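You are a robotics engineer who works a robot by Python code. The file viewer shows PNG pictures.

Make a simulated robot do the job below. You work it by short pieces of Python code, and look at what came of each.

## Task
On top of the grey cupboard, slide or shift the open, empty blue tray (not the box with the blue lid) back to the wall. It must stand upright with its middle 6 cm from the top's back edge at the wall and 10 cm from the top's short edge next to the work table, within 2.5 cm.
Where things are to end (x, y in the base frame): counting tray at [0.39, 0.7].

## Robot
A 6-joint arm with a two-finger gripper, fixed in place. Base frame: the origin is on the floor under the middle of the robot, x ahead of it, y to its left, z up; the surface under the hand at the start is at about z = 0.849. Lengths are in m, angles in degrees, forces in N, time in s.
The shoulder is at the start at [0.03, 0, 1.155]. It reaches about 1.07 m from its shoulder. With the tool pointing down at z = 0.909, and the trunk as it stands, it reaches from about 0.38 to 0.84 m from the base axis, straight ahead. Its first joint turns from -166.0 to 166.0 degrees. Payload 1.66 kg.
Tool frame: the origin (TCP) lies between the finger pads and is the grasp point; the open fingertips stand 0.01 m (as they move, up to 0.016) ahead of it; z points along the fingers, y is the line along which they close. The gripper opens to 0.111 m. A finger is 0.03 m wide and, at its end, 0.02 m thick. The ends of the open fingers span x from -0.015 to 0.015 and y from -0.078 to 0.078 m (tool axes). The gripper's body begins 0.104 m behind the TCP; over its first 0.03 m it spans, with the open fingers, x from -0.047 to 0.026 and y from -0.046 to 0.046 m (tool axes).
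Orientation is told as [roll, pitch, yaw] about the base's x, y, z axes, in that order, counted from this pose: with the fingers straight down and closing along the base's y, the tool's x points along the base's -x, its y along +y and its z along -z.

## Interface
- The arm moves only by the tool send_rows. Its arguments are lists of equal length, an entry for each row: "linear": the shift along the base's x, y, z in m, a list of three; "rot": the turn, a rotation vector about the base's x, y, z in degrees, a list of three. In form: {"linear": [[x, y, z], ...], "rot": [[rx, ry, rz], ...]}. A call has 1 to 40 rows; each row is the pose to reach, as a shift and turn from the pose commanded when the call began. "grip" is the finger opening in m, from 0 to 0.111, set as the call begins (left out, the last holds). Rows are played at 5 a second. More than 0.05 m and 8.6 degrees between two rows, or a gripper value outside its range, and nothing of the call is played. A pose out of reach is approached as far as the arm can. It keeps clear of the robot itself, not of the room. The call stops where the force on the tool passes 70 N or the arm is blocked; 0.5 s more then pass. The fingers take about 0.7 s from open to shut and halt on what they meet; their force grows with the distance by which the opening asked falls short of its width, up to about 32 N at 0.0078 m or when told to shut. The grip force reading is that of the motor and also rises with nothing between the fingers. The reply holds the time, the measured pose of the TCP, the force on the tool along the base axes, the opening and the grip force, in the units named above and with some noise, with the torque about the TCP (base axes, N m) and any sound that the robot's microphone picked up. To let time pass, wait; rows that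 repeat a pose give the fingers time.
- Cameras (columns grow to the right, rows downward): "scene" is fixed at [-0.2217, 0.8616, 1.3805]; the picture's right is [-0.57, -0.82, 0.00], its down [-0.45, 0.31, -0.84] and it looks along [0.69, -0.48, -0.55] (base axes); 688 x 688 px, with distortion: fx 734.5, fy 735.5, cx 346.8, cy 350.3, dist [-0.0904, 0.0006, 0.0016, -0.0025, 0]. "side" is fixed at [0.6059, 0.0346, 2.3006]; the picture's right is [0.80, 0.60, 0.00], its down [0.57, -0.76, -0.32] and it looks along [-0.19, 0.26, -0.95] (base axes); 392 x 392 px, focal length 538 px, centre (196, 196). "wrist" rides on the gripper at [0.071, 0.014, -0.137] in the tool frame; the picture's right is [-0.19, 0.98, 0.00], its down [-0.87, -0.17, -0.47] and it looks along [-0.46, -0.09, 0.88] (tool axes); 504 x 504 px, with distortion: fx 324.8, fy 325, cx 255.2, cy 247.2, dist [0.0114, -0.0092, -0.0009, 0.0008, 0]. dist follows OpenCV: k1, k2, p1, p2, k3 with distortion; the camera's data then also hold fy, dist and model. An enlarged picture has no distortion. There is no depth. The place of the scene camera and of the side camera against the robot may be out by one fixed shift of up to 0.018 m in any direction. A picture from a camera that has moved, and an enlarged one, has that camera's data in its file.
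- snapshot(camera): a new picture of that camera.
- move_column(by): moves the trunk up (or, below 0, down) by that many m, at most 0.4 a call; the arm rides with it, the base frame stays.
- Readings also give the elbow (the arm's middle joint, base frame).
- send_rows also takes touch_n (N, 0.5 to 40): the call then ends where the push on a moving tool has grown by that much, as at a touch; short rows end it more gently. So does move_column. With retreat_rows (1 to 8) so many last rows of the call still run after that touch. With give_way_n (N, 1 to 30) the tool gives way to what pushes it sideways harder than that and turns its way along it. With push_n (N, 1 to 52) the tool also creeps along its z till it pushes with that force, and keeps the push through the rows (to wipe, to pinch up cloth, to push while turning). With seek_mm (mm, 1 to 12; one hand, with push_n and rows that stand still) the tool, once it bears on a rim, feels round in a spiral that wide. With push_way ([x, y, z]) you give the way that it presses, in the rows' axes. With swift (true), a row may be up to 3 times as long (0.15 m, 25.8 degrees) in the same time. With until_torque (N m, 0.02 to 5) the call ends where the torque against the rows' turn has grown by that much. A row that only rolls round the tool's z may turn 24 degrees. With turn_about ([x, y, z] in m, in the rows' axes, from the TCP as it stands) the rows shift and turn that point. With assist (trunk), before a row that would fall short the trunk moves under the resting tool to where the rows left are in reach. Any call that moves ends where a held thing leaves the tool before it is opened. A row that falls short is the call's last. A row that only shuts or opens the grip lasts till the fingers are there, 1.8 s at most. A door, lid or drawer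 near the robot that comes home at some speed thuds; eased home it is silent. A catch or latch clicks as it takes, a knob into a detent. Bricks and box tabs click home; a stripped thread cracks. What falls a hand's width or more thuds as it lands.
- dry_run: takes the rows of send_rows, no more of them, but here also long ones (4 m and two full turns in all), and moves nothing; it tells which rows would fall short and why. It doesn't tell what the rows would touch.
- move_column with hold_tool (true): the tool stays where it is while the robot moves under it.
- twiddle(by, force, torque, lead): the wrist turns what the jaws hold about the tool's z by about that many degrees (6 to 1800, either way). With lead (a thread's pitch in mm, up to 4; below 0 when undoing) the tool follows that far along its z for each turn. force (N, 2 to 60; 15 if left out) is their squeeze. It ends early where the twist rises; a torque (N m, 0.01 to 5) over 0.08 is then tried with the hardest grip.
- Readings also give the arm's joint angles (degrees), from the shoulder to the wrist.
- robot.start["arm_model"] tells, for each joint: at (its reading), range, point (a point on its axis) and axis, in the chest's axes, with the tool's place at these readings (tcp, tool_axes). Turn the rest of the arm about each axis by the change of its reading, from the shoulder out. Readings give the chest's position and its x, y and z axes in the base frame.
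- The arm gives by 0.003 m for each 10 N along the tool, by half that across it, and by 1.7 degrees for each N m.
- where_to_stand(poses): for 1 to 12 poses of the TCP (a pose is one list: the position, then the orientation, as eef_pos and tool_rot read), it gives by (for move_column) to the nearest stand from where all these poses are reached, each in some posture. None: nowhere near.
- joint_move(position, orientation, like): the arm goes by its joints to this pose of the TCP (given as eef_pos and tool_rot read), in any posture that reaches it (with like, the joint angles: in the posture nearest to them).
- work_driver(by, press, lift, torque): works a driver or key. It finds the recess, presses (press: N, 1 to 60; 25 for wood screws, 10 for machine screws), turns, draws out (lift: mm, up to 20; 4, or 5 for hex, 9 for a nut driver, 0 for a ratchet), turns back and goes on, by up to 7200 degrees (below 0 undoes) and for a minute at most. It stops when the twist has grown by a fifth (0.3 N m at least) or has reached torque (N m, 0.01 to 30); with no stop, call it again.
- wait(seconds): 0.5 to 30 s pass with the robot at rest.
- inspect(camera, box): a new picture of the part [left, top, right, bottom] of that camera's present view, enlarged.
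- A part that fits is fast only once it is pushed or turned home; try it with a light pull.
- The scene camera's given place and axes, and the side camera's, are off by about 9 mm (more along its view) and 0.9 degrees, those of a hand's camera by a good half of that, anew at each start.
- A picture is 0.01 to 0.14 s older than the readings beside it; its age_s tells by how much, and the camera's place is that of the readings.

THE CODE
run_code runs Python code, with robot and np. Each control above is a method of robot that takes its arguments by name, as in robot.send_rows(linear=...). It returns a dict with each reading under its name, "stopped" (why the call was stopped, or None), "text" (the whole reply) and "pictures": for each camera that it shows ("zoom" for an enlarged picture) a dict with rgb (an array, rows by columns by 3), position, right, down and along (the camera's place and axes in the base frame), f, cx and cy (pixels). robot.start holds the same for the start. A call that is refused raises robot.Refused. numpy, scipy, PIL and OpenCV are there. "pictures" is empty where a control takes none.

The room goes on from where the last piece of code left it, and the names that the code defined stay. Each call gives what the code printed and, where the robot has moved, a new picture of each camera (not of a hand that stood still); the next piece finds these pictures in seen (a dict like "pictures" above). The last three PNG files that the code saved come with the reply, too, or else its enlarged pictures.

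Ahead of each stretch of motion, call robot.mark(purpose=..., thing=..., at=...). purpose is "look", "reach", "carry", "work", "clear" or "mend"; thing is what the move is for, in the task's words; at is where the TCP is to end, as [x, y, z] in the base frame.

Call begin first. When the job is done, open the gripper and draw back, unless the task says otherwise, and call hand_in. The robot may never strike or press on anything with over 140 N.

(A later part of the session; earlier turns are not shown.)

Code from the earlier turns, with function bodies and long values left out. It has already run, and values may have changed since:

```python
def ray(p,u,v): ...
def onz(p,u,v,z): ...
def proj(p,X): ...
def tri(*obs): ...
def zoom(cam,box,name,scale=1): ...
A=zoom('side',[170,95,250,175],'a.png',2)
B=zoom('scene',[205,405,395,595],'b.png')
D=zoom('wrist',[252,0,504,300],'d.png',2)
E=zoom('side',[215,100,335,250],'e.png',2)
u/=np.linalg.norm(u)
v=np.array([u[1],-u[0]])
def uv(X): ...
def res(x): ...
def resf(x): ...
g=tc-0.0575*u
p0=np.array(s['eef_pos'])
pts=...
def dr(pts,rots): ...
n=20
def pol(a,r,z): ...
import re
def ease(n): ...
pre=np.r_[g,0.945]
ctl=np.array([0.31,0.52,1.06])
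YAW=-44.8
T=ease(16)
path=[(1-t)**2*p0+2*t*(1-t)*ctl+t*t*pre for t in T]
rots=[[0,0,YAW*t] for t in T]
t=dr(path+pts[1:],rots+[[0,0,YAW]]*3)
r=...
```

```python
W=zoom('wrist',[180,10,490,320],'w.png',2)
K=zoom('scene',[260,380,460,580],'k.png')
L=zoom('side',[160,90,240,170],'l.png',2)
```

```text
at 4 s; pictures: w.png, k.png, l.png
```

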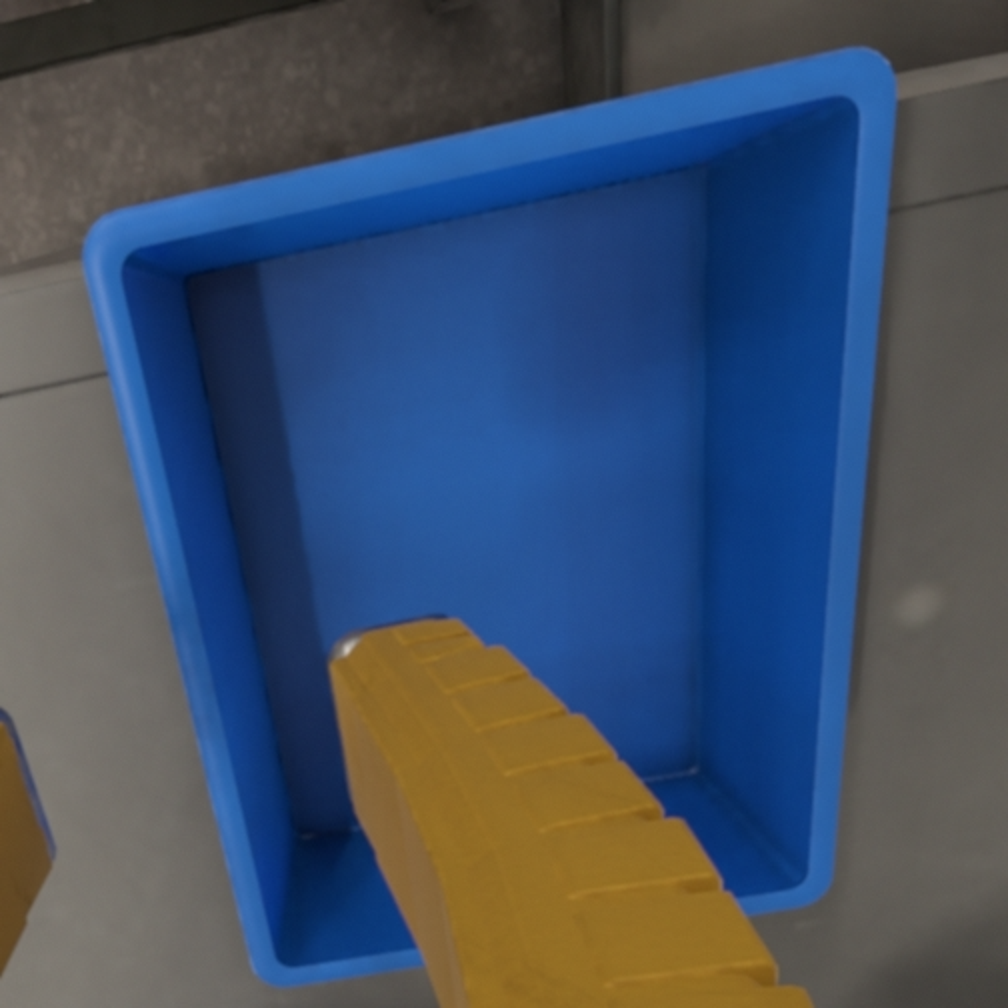

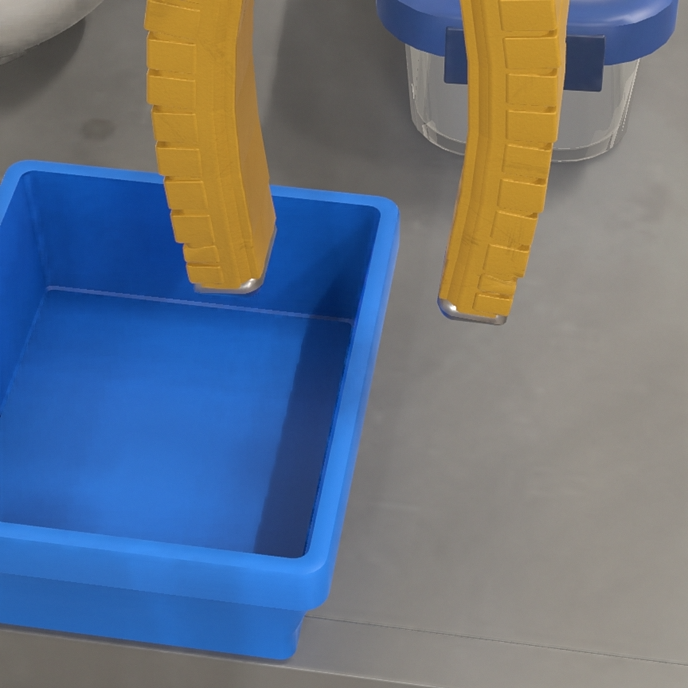

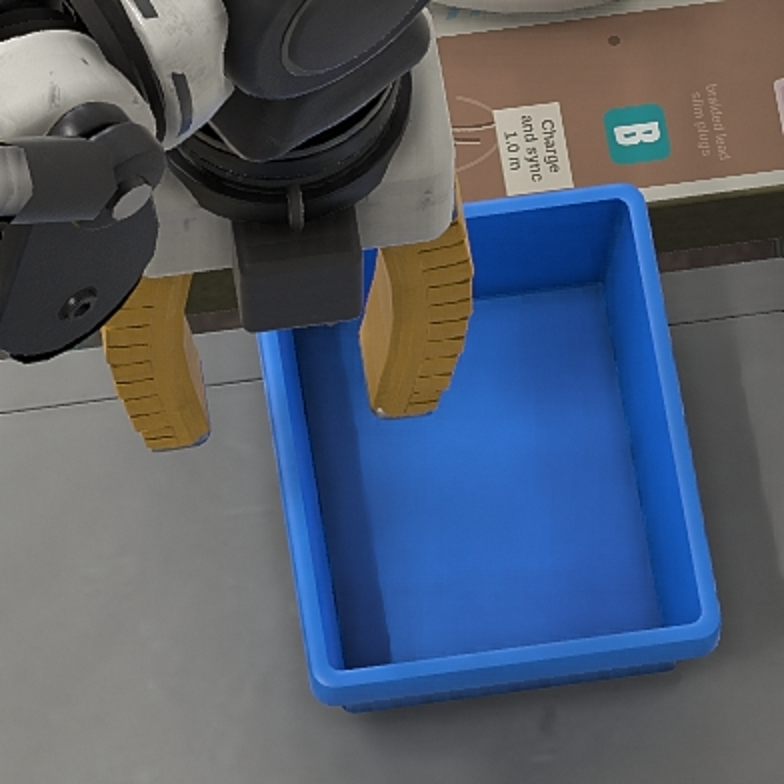

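```python
cs={'sf':((168,195),(522,498),(124,257)),'sw':((529,148),(81,444),(855,98)),'fw':((602,574),(225,89),(804,883)),'ff':((231,623),(602,128),(278,964))}
for n,(a,b,w) in cs.items():
    print(n,tri((A,*a),(B,*b),(W,*w)),[onz(W,*w,z) for z in (0.887,0.895)])
print('ww',tri((D,868,232),(W,278,964)))
for z in (0.88,0.887,0.895):
    P={n:onz(W,*c[2],z) for n,c in cs.items()}
    print(z,np.linalg.norm(P['sf']-P['sw']),np.linalg.norm(P['ff']-P['fw']),np.linalg.norm(P['sf']-P['ff']),np.linalg.norm(P['sw']-P['fw']),'wall mid',uv((P['sf']+P['ff'])/2),'ang',np.degrees(np.arctan2(*(P['ff']-P['sf'])[1::-1])))
print('spot',onz(W,916,606,0.849),onz(W,916,606,0.84))
pe=np.array(r['eef_pos']);print('tcp',uv(pe))
# fingertips seen by fixed cams (near bottom edges)
zt=pe[2]-0.015
print('scene tips',uv(onz(K,226,291,zt)),uv(onz(K,474,322,zt)),' side tips',uv(onz(L,406,416,zt)),uv(onz(L,177,448,zt)))
```

```text
sf (array([0.1408, 0.6028, 0.8886]), [0.00525744571987642, 0.0027810045348201293, 0.007327311294014917]) [array([0.1372, 0.5962, 0.887 ]), array([0.1377, 0.5969, 0.895 ])]
sw (array([0.2206, 0.6833, 0.8844]), [0.0026375382744857523, 0.001158651209086614, 0.0036038602694994895]) [array([0.2193, 0.6786, 0.887 ]), array([0.2164, 0.676 , 0.895 ])]
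fw (array([0.32  , 0.5817, 0.8896]), [0.0025006146484611333, 0.005545732000268664, 0.007276823547652817]) [array([0.3248, 0.5738, 0.887 ]), array([0.3176, 0.5754, 0.895 ])]
ff (array([0.2403, 0.5033, 0.8926]), [0.004280778004866598, 0.005612016239785117, 0.008336083050519286]) [array([0.2422, 0.4903, 0.887 ]), array([0.2384, 0.4955, 0.895 ])]
ww (array([0.2391, 0.497 , 0.8971]), [0.0016997583148607792, 0.0016997583148609184])
0.88 0.12055833930422488 0.12165657353761265 0.15446819351324567 0.15418133407384324 wall mid [-0.3263  0.0768] ang -45.21241964945542
0.887 0.11635560835238436 0.11741555752783528 0.14908334612981586 0.14880648677047226 wall mid [-0.3255  0.074 ] ang -45.21241964945542
0.895 0.11155248726456667 0.11256868208808969 0.14292923483446734 0.1426638041380482 wall mid [-0.3245  0.0707] ang -45.212419649455406
spot [0.3218 0.6326 0.849 ] [0.3285 0.6333 0.84  ]
tcp [-0.3174  0.0661]
scene tips [-0.2857  0.0448] [-0.3518  0.0438]  side tips [-0.2829  0.0789] [-0.349  0.079]
at 4 s; pictures: none, as the robot has not moved
```

```python
robot.mark(purpose='reach',thing='open blue tray',at=[float(g[0]),float(g[1]),0.879])
d=np.r_[0.0005*u,0.879-0.945]
r=robot.send_rows(linear=[(d*t).tolist() for t in ease(6)],rot=[[0,0,0]]*6)
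print(r['text'])
if not r['stopped'] and np.linalg.norm(r['wrist_force'])<4:
    r=robot.send_rows(linear=[[0,0,0]],rot=[[0,0,0]],grip=0.0)
    print(r['text'])
```

```text
time: 5.3
eef_pos: [0.1906, 0.5555, 0.8795]
tool_rot: [-0.1, 0.0, -44.9]
wrist_force: [-0.4, -0.8, -0.4]
moment: [-0.01, -0.01, -0.01]
finger_gap: 0.0458
grip_force: 1.8
joint angles: [-73.8, 47.2, 0.0, 144.0, 0.1, 90.1, 118.7]
elbow: [0.1076, 0.2651, 1.4085]
joints allow a turn about the tool's z of: [50.0, -290.0]
trunk travel left (down, up): [-0.152, 0.438]
chest position: [0.0003, 0.0009, 1.156]
chest axes: [[1.0, 0.0, 0.0001], [0.0, 1.0, -0.0001], [-0.0001, 0.0001, 1.0]]
time: 6.5
eef_pos: [0.1908, 0.5535, 0.8803]
tool_rot: [0.2, 0.1, -44.9]
wrist_force: [0.8, 0.0, 2.1]
mean force: [0.22, 0.45, 0.45]
moment: [0.16, -0.14, -0.01]
finger_gap: 0.0075
grip_force: 28.8
joint angles: [-73.9, 46.9, 0.0, 144.1, -0.1, 89.7, 118.8]
elbow: [0.1041, 0.262, 1.4123]
joints allow a turn about the tool's z of: [50.0, -290.0]
trunk travel left (down, up): [-0.152, 0.438]
chest position: [0.0004, 0.0007, 1.156]
chest axes: [[1.0, 0.0, 0.0], [0.0, 1.0, 0.0001], [0.0, -0.0001, 1.0]]
at 7 s; pictures: scene, wrist, side
```

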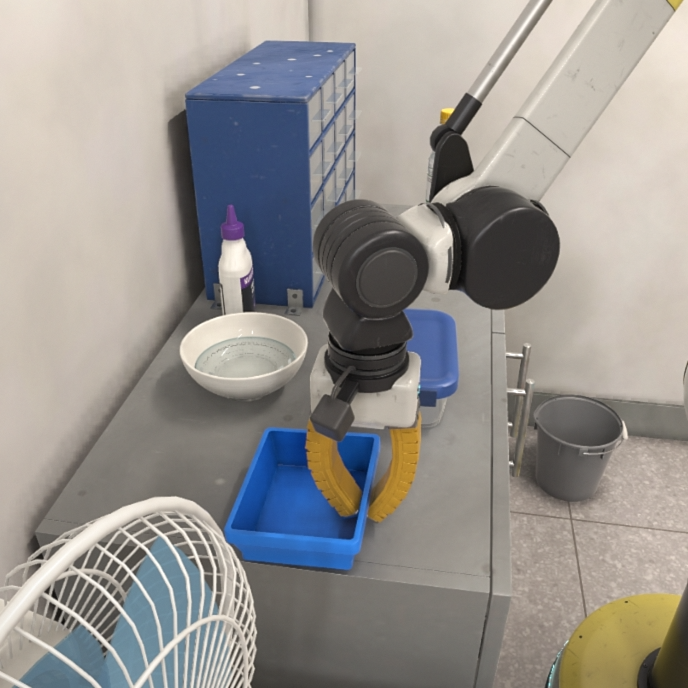

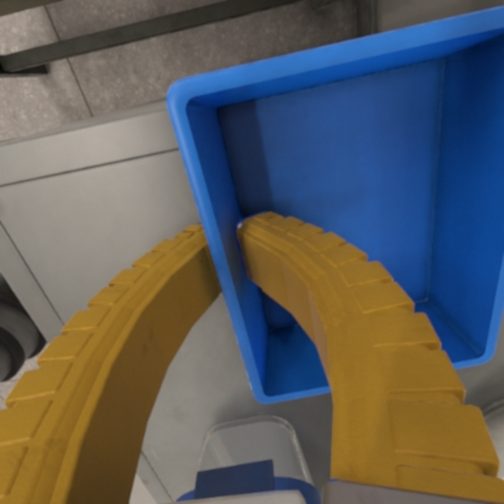

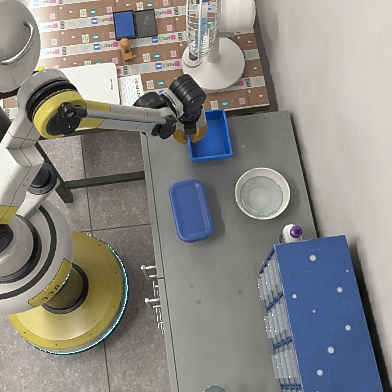

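```python
A2=zoom('side',[170,95,250,175],'a.png',2)
B2=zoom('scene',[205,405,395,595],'b.png')
M=zoom('scene',[0,440,160,600],'m.png')
```

```text
at 7 s; pictures: a.png, b.png, m.png
```

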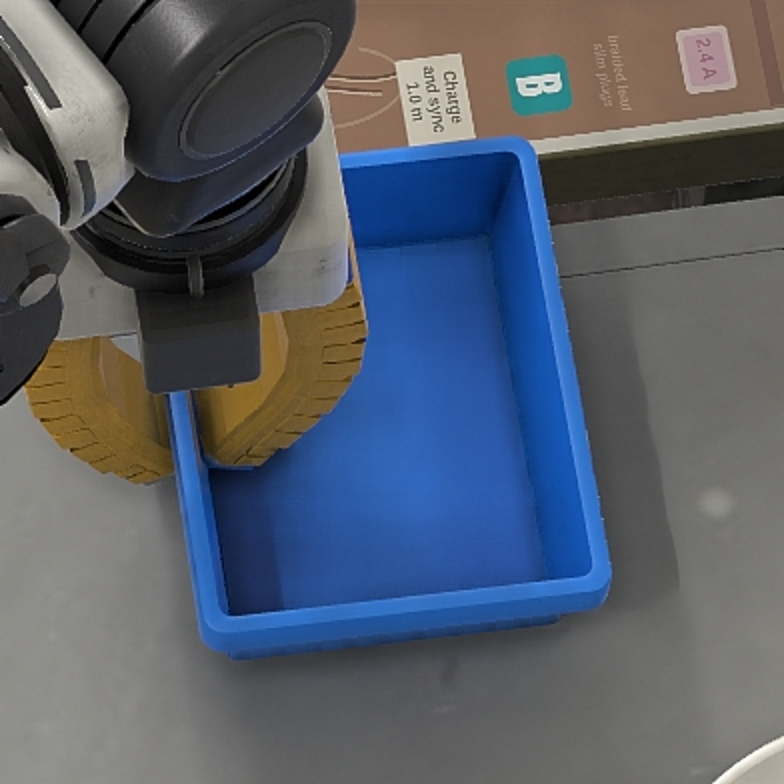

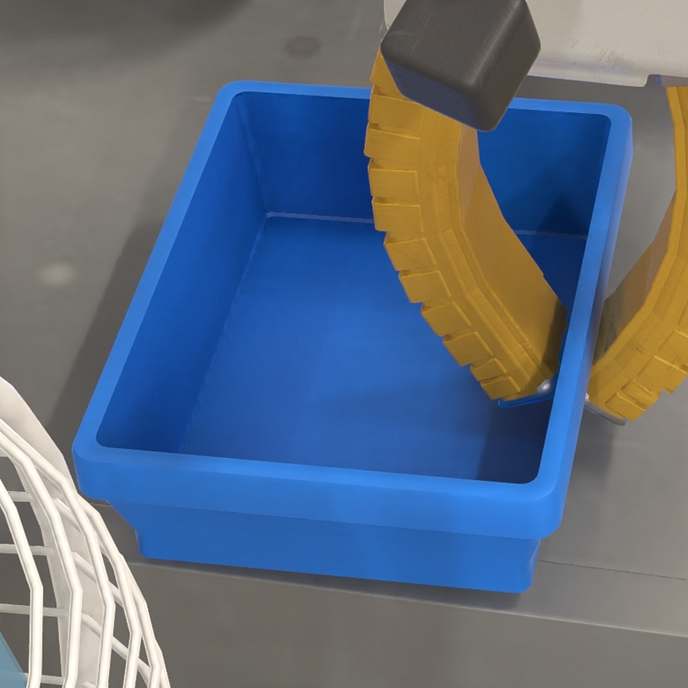

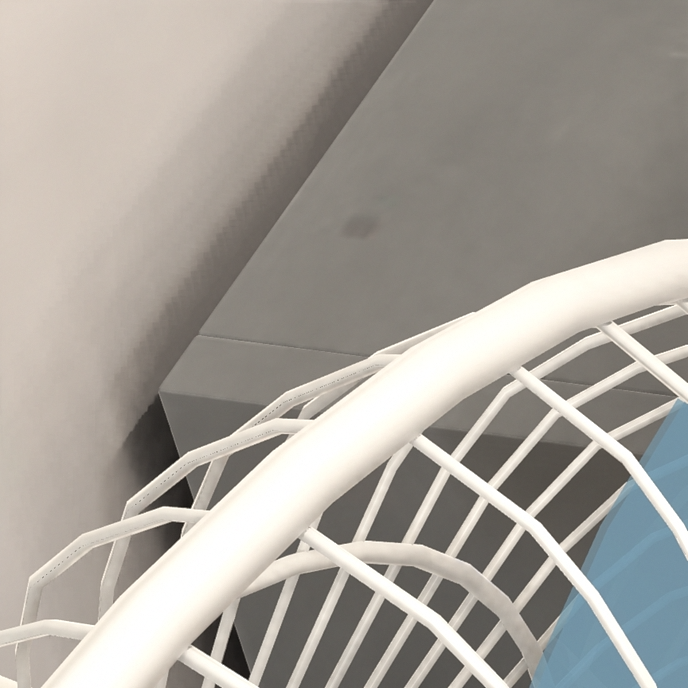

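```python
sw=tri((A2,517,152),(B2,96,445))[0]; fw=tri((A2,591,574),(B2,236,92))[0]; ff=tri((A2,218,616),(B2,610,116))[0]
print(uv(sw),uv(fw),uv(ff),sw[2],fw[2],ff[2])
c=(sw+ff)/2; print('centre',c,uv(c))
print('back edge',[uv(onz(E,*q,0.84)) for q in [(462,53),(507,252),(560,490),(612,718)]],[uv(onz(M,*q,0.84)) for q in [(159,389),(436,0)]])
print('short edge',[uv(onz(E,*q,0.84)) for q in [(300,73),(150,92)]])
goal=np.array([-0.066,0.102]); duv=goal-uv(c); d=np.r_[duv[0]*u+duv[1]*v,0]
print(d,'tray ends',c+d)
rows=[(d*t).tolist() for t in ease(16)]
t=robot.dry_run(linear=rows,rot=[[0,0,0]]*16)['text'];print(t)
if t.startswith('every') and 0.19<np.linalg.norm(d)<0.21:
    robot.mark(purpose='carry',thing='open blue tray',at=(np.array(r['eef_pos'])+d).tolist())
    r=robot.send_rows(linear=rows,rot=[[0,0,0]]*16); print(r['text'])
```

```text
[-0.2066 -0.0031] [-0.2076  0.136 ] [-0.3179  0.1355] 0.8854115253860021 0.8864552230882771 0.8929984698008883
centre [0.2284 0.5938 0.8892] [-0.2622  0.0662]
back edge [array([-0.003 ,  0.0021]), array([-0.0037,  0.1294]), array([-0.005 ,  0.2734]), array([-0.0055,  0.4038])] [array([-0.    , -0.0013]), array([-0.0015,  0.1438])]
short edge [array([-0.0984,  0.0007]), array([-0.1863, -0.0004])]
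[0.163 0.115 0.   ] tray ends [0.3914 0.7089 0.8892]
every row is in reach
time: 10.2
eef_pos: [0.3539, 0.6689, 0.8794]
tool_rot: [0.3, 0.1, -44.8]
wrist_force: [-1.1, -0.3, 2.8]
moment: [0.17, -0.13, 0.03]
finger_gap: 0.0075
grip_force: 28.8
joint angles: [-64.2, 66.5, 0.0, 120.2, -0.1, 89.7, 109.0]
elbow: [0.1789, 0.31, 1.3009]
joints allow a turn about the tool's z of: [60.0, -280.0]
trunk travel left (down, up): [-0.152, 0.438]
chest position: [0.0003, 0.0006, 1.156]
chest axes: [[1.0, 0.0, 0.0001], [0.0, 1.0, 0.0002], [-0.0001, -0.0002, 1.0]]
at 10 s; pictures: scene, wrist, side
```

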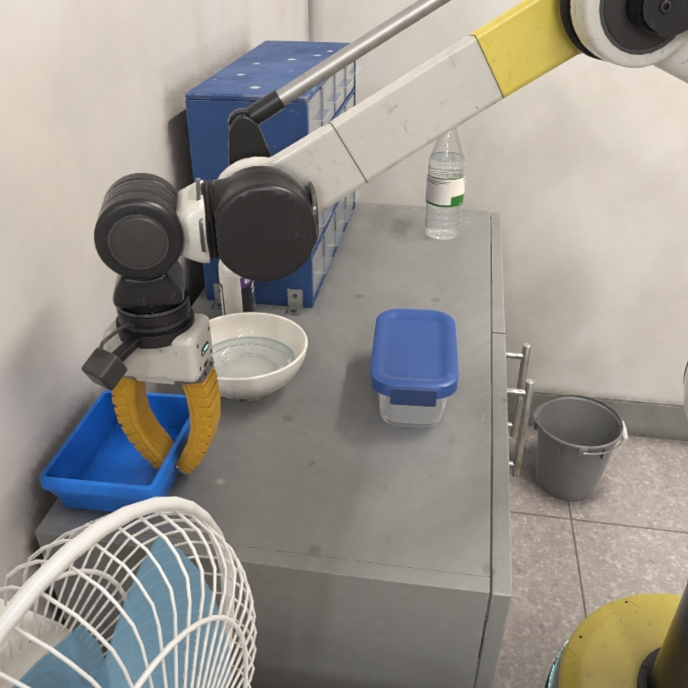

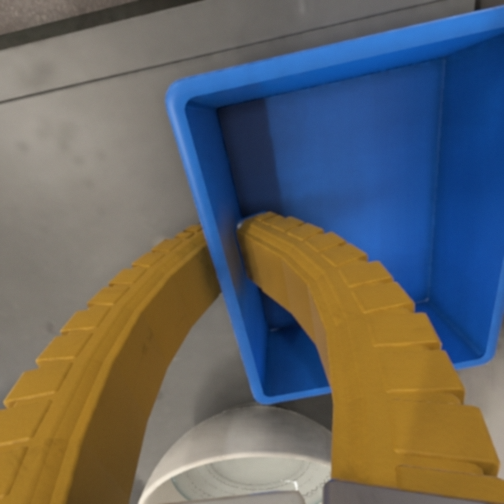

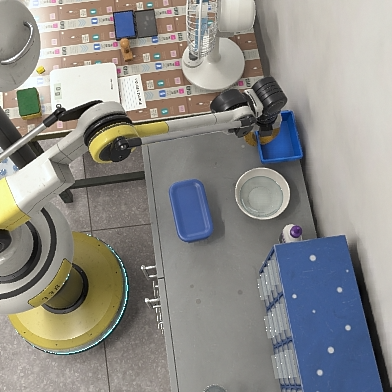

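```python
A3=zoom('side',[235,95,315,175],'a.png',2)
B3=zoom('scene',[25,365,225,565],'b.png')
for P in (sw,fw,ff): print(proj(A3,P+d),proj(B3,P+d))
```

```text
[545.0542 169.6801] [ 94.3118 377.214 ]
[641.4135 591.7817] [302.0563  95.5065]
[271.1006 634.5795] [611.2655 112.9868]
at 10 s; pictures: a.png, b.png
```

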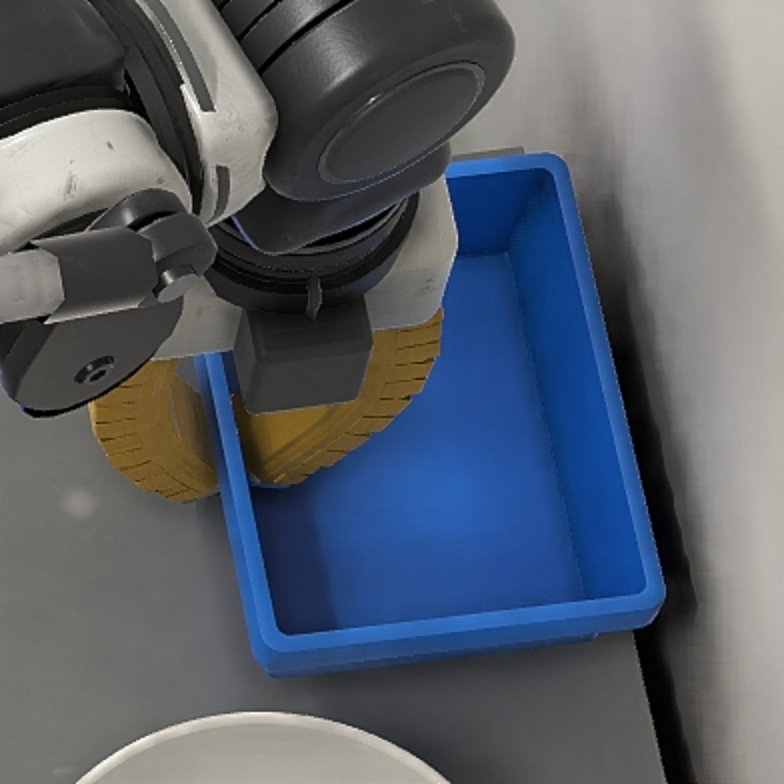

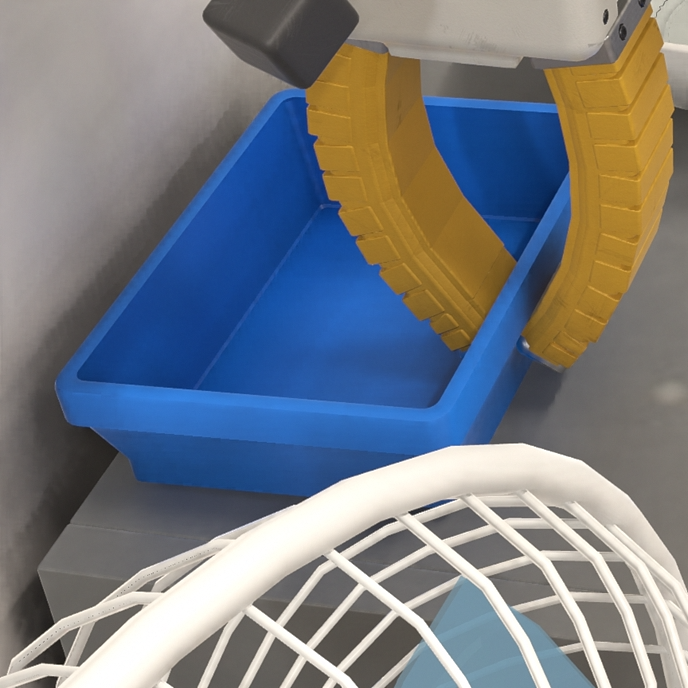

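```python
pe=np.array(r['eef_pos'])
end=np.r_[-0.08*u,0.15]; ctl=np.array([0,0,0.12])
rows=[(2*t*(1-t)*ctl+t*t*end).tolist() for t in ease(10)]
t=robot.dry_run(linear=rows,rot=[[0,0,0]]*10)['text'];print(t)
if t.startswith('every'):
    robot.mark(purpose='clear',thing='open blue tray',at=(pe+end).tolist())
    r=robot.send_rows(linear=[[0,0,0]],rot=[[0,0,0]],grip=0.05); print(r['finger_gap'],r['wrist_force'],r['stopped'])
    if r['finger_gap']>0.04:
        r=robot.send_rows(linear=rows,rot=[[0,0,0]]*10); print(r['text'])
A4=zoom('side',[235,95,315,175],'a.png',2)
B4=zoom('scene',[25,365,225,565],'b.png')
```

```text
every row is in reach
0.0509 [-0.3, -0.2, -0.3] None
time: 13.5
eef_pos: [0.2984, 0.6117, 1.0295]
tool_rot: [0.1, 0.0, -44.9]
wrist_force: [-0.6, 0.3, 0.4]
moment: [0.01, 0.0, 0.01]
finger_gap: 0.0509
grip_force: 1.1
joint angles: [-66.4, 43.0, 0.0, 115.4, 0.0, 89.9, 111.2]
elbow: [0.1329, 0.232, 1.4296]
joints allow a turn about the tool's z of: [60.0, -280.0]
trunk travel left (down, up): [-0.152, 0.438]
chest position: [0.0003, 0.0007, 1.156]
chest axes: [[1.0, 0.0, 0.0001], [0.0, 1.0, 0.0001], [-0.0001, -0.0001, 1.0]]
at 14 s; pictures: scene, wrist, side, a.png, b.png
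```

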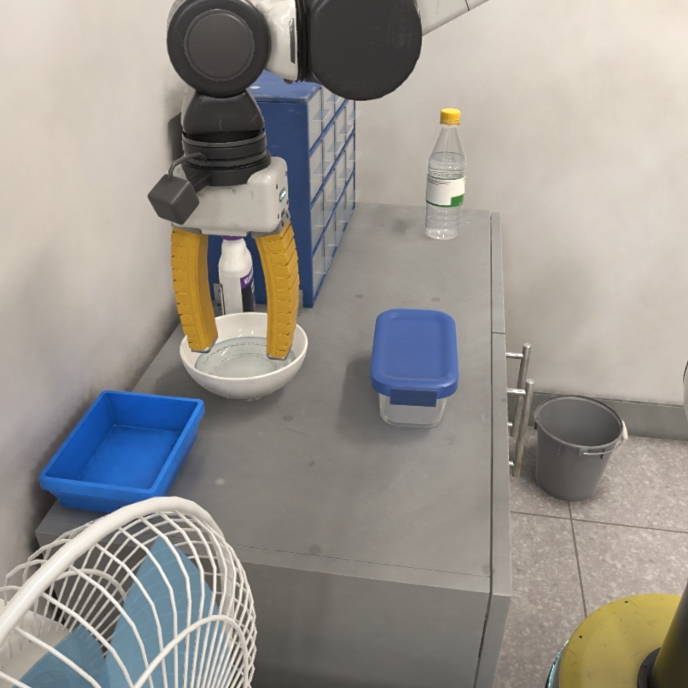

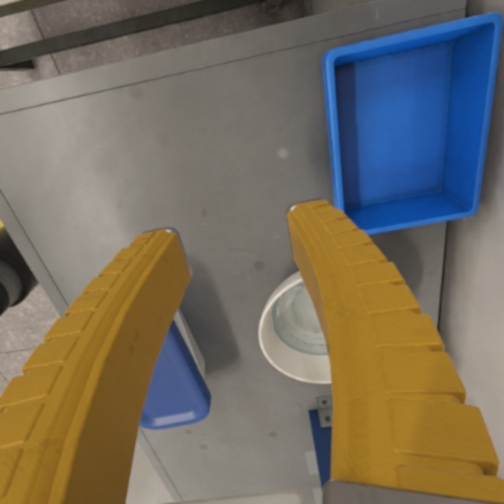

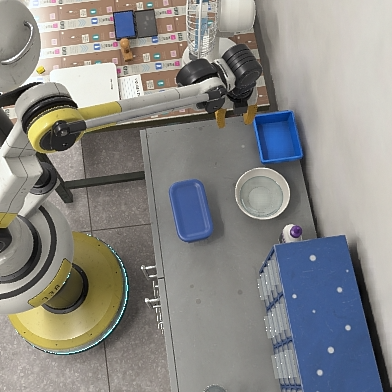

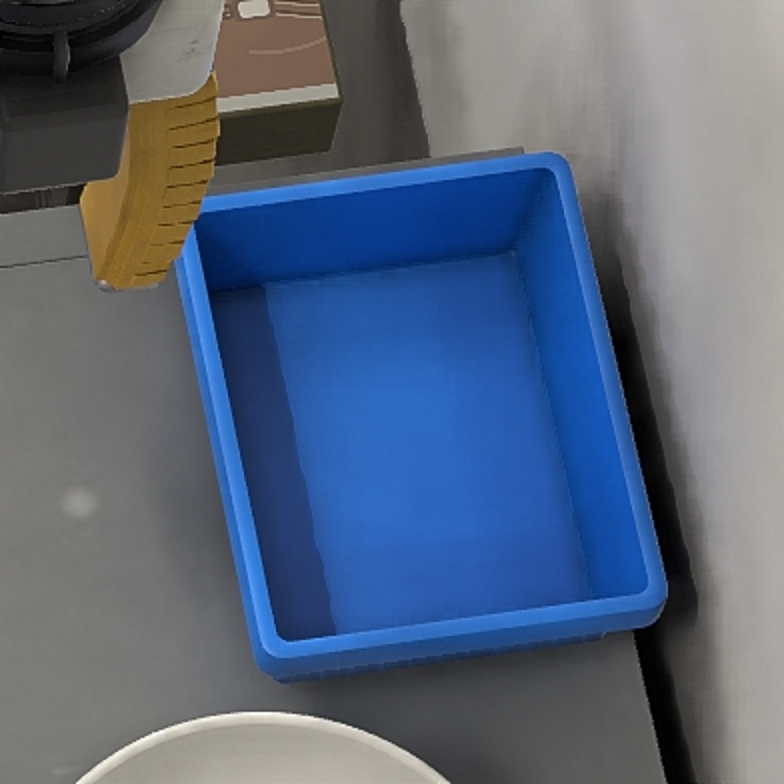

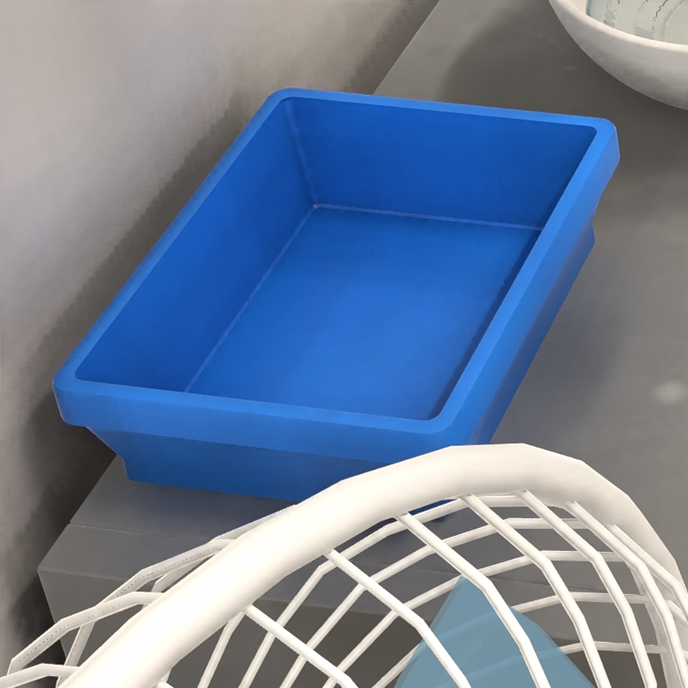

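```python
sw=tri((A4,552,168),(B4,75,379))[0]; fw=tri((A4,646,591),(B4,285,96))[0]; ff=tri((A4,279,641),(B4,598,128))[0]
c=(sw+ff)/2; print(c,uv(c),sw[2],fw[2],ff[2])
```

```text
[0.3935 0.7124 0.8856] [-0.062   0.1011] 0.8848428056752488 0.8860004827058596 0.8864040872922039
at 14 s; pictures: none, as the robot has not moved
```

Request:
hand_in()

```text
Handed in.
```

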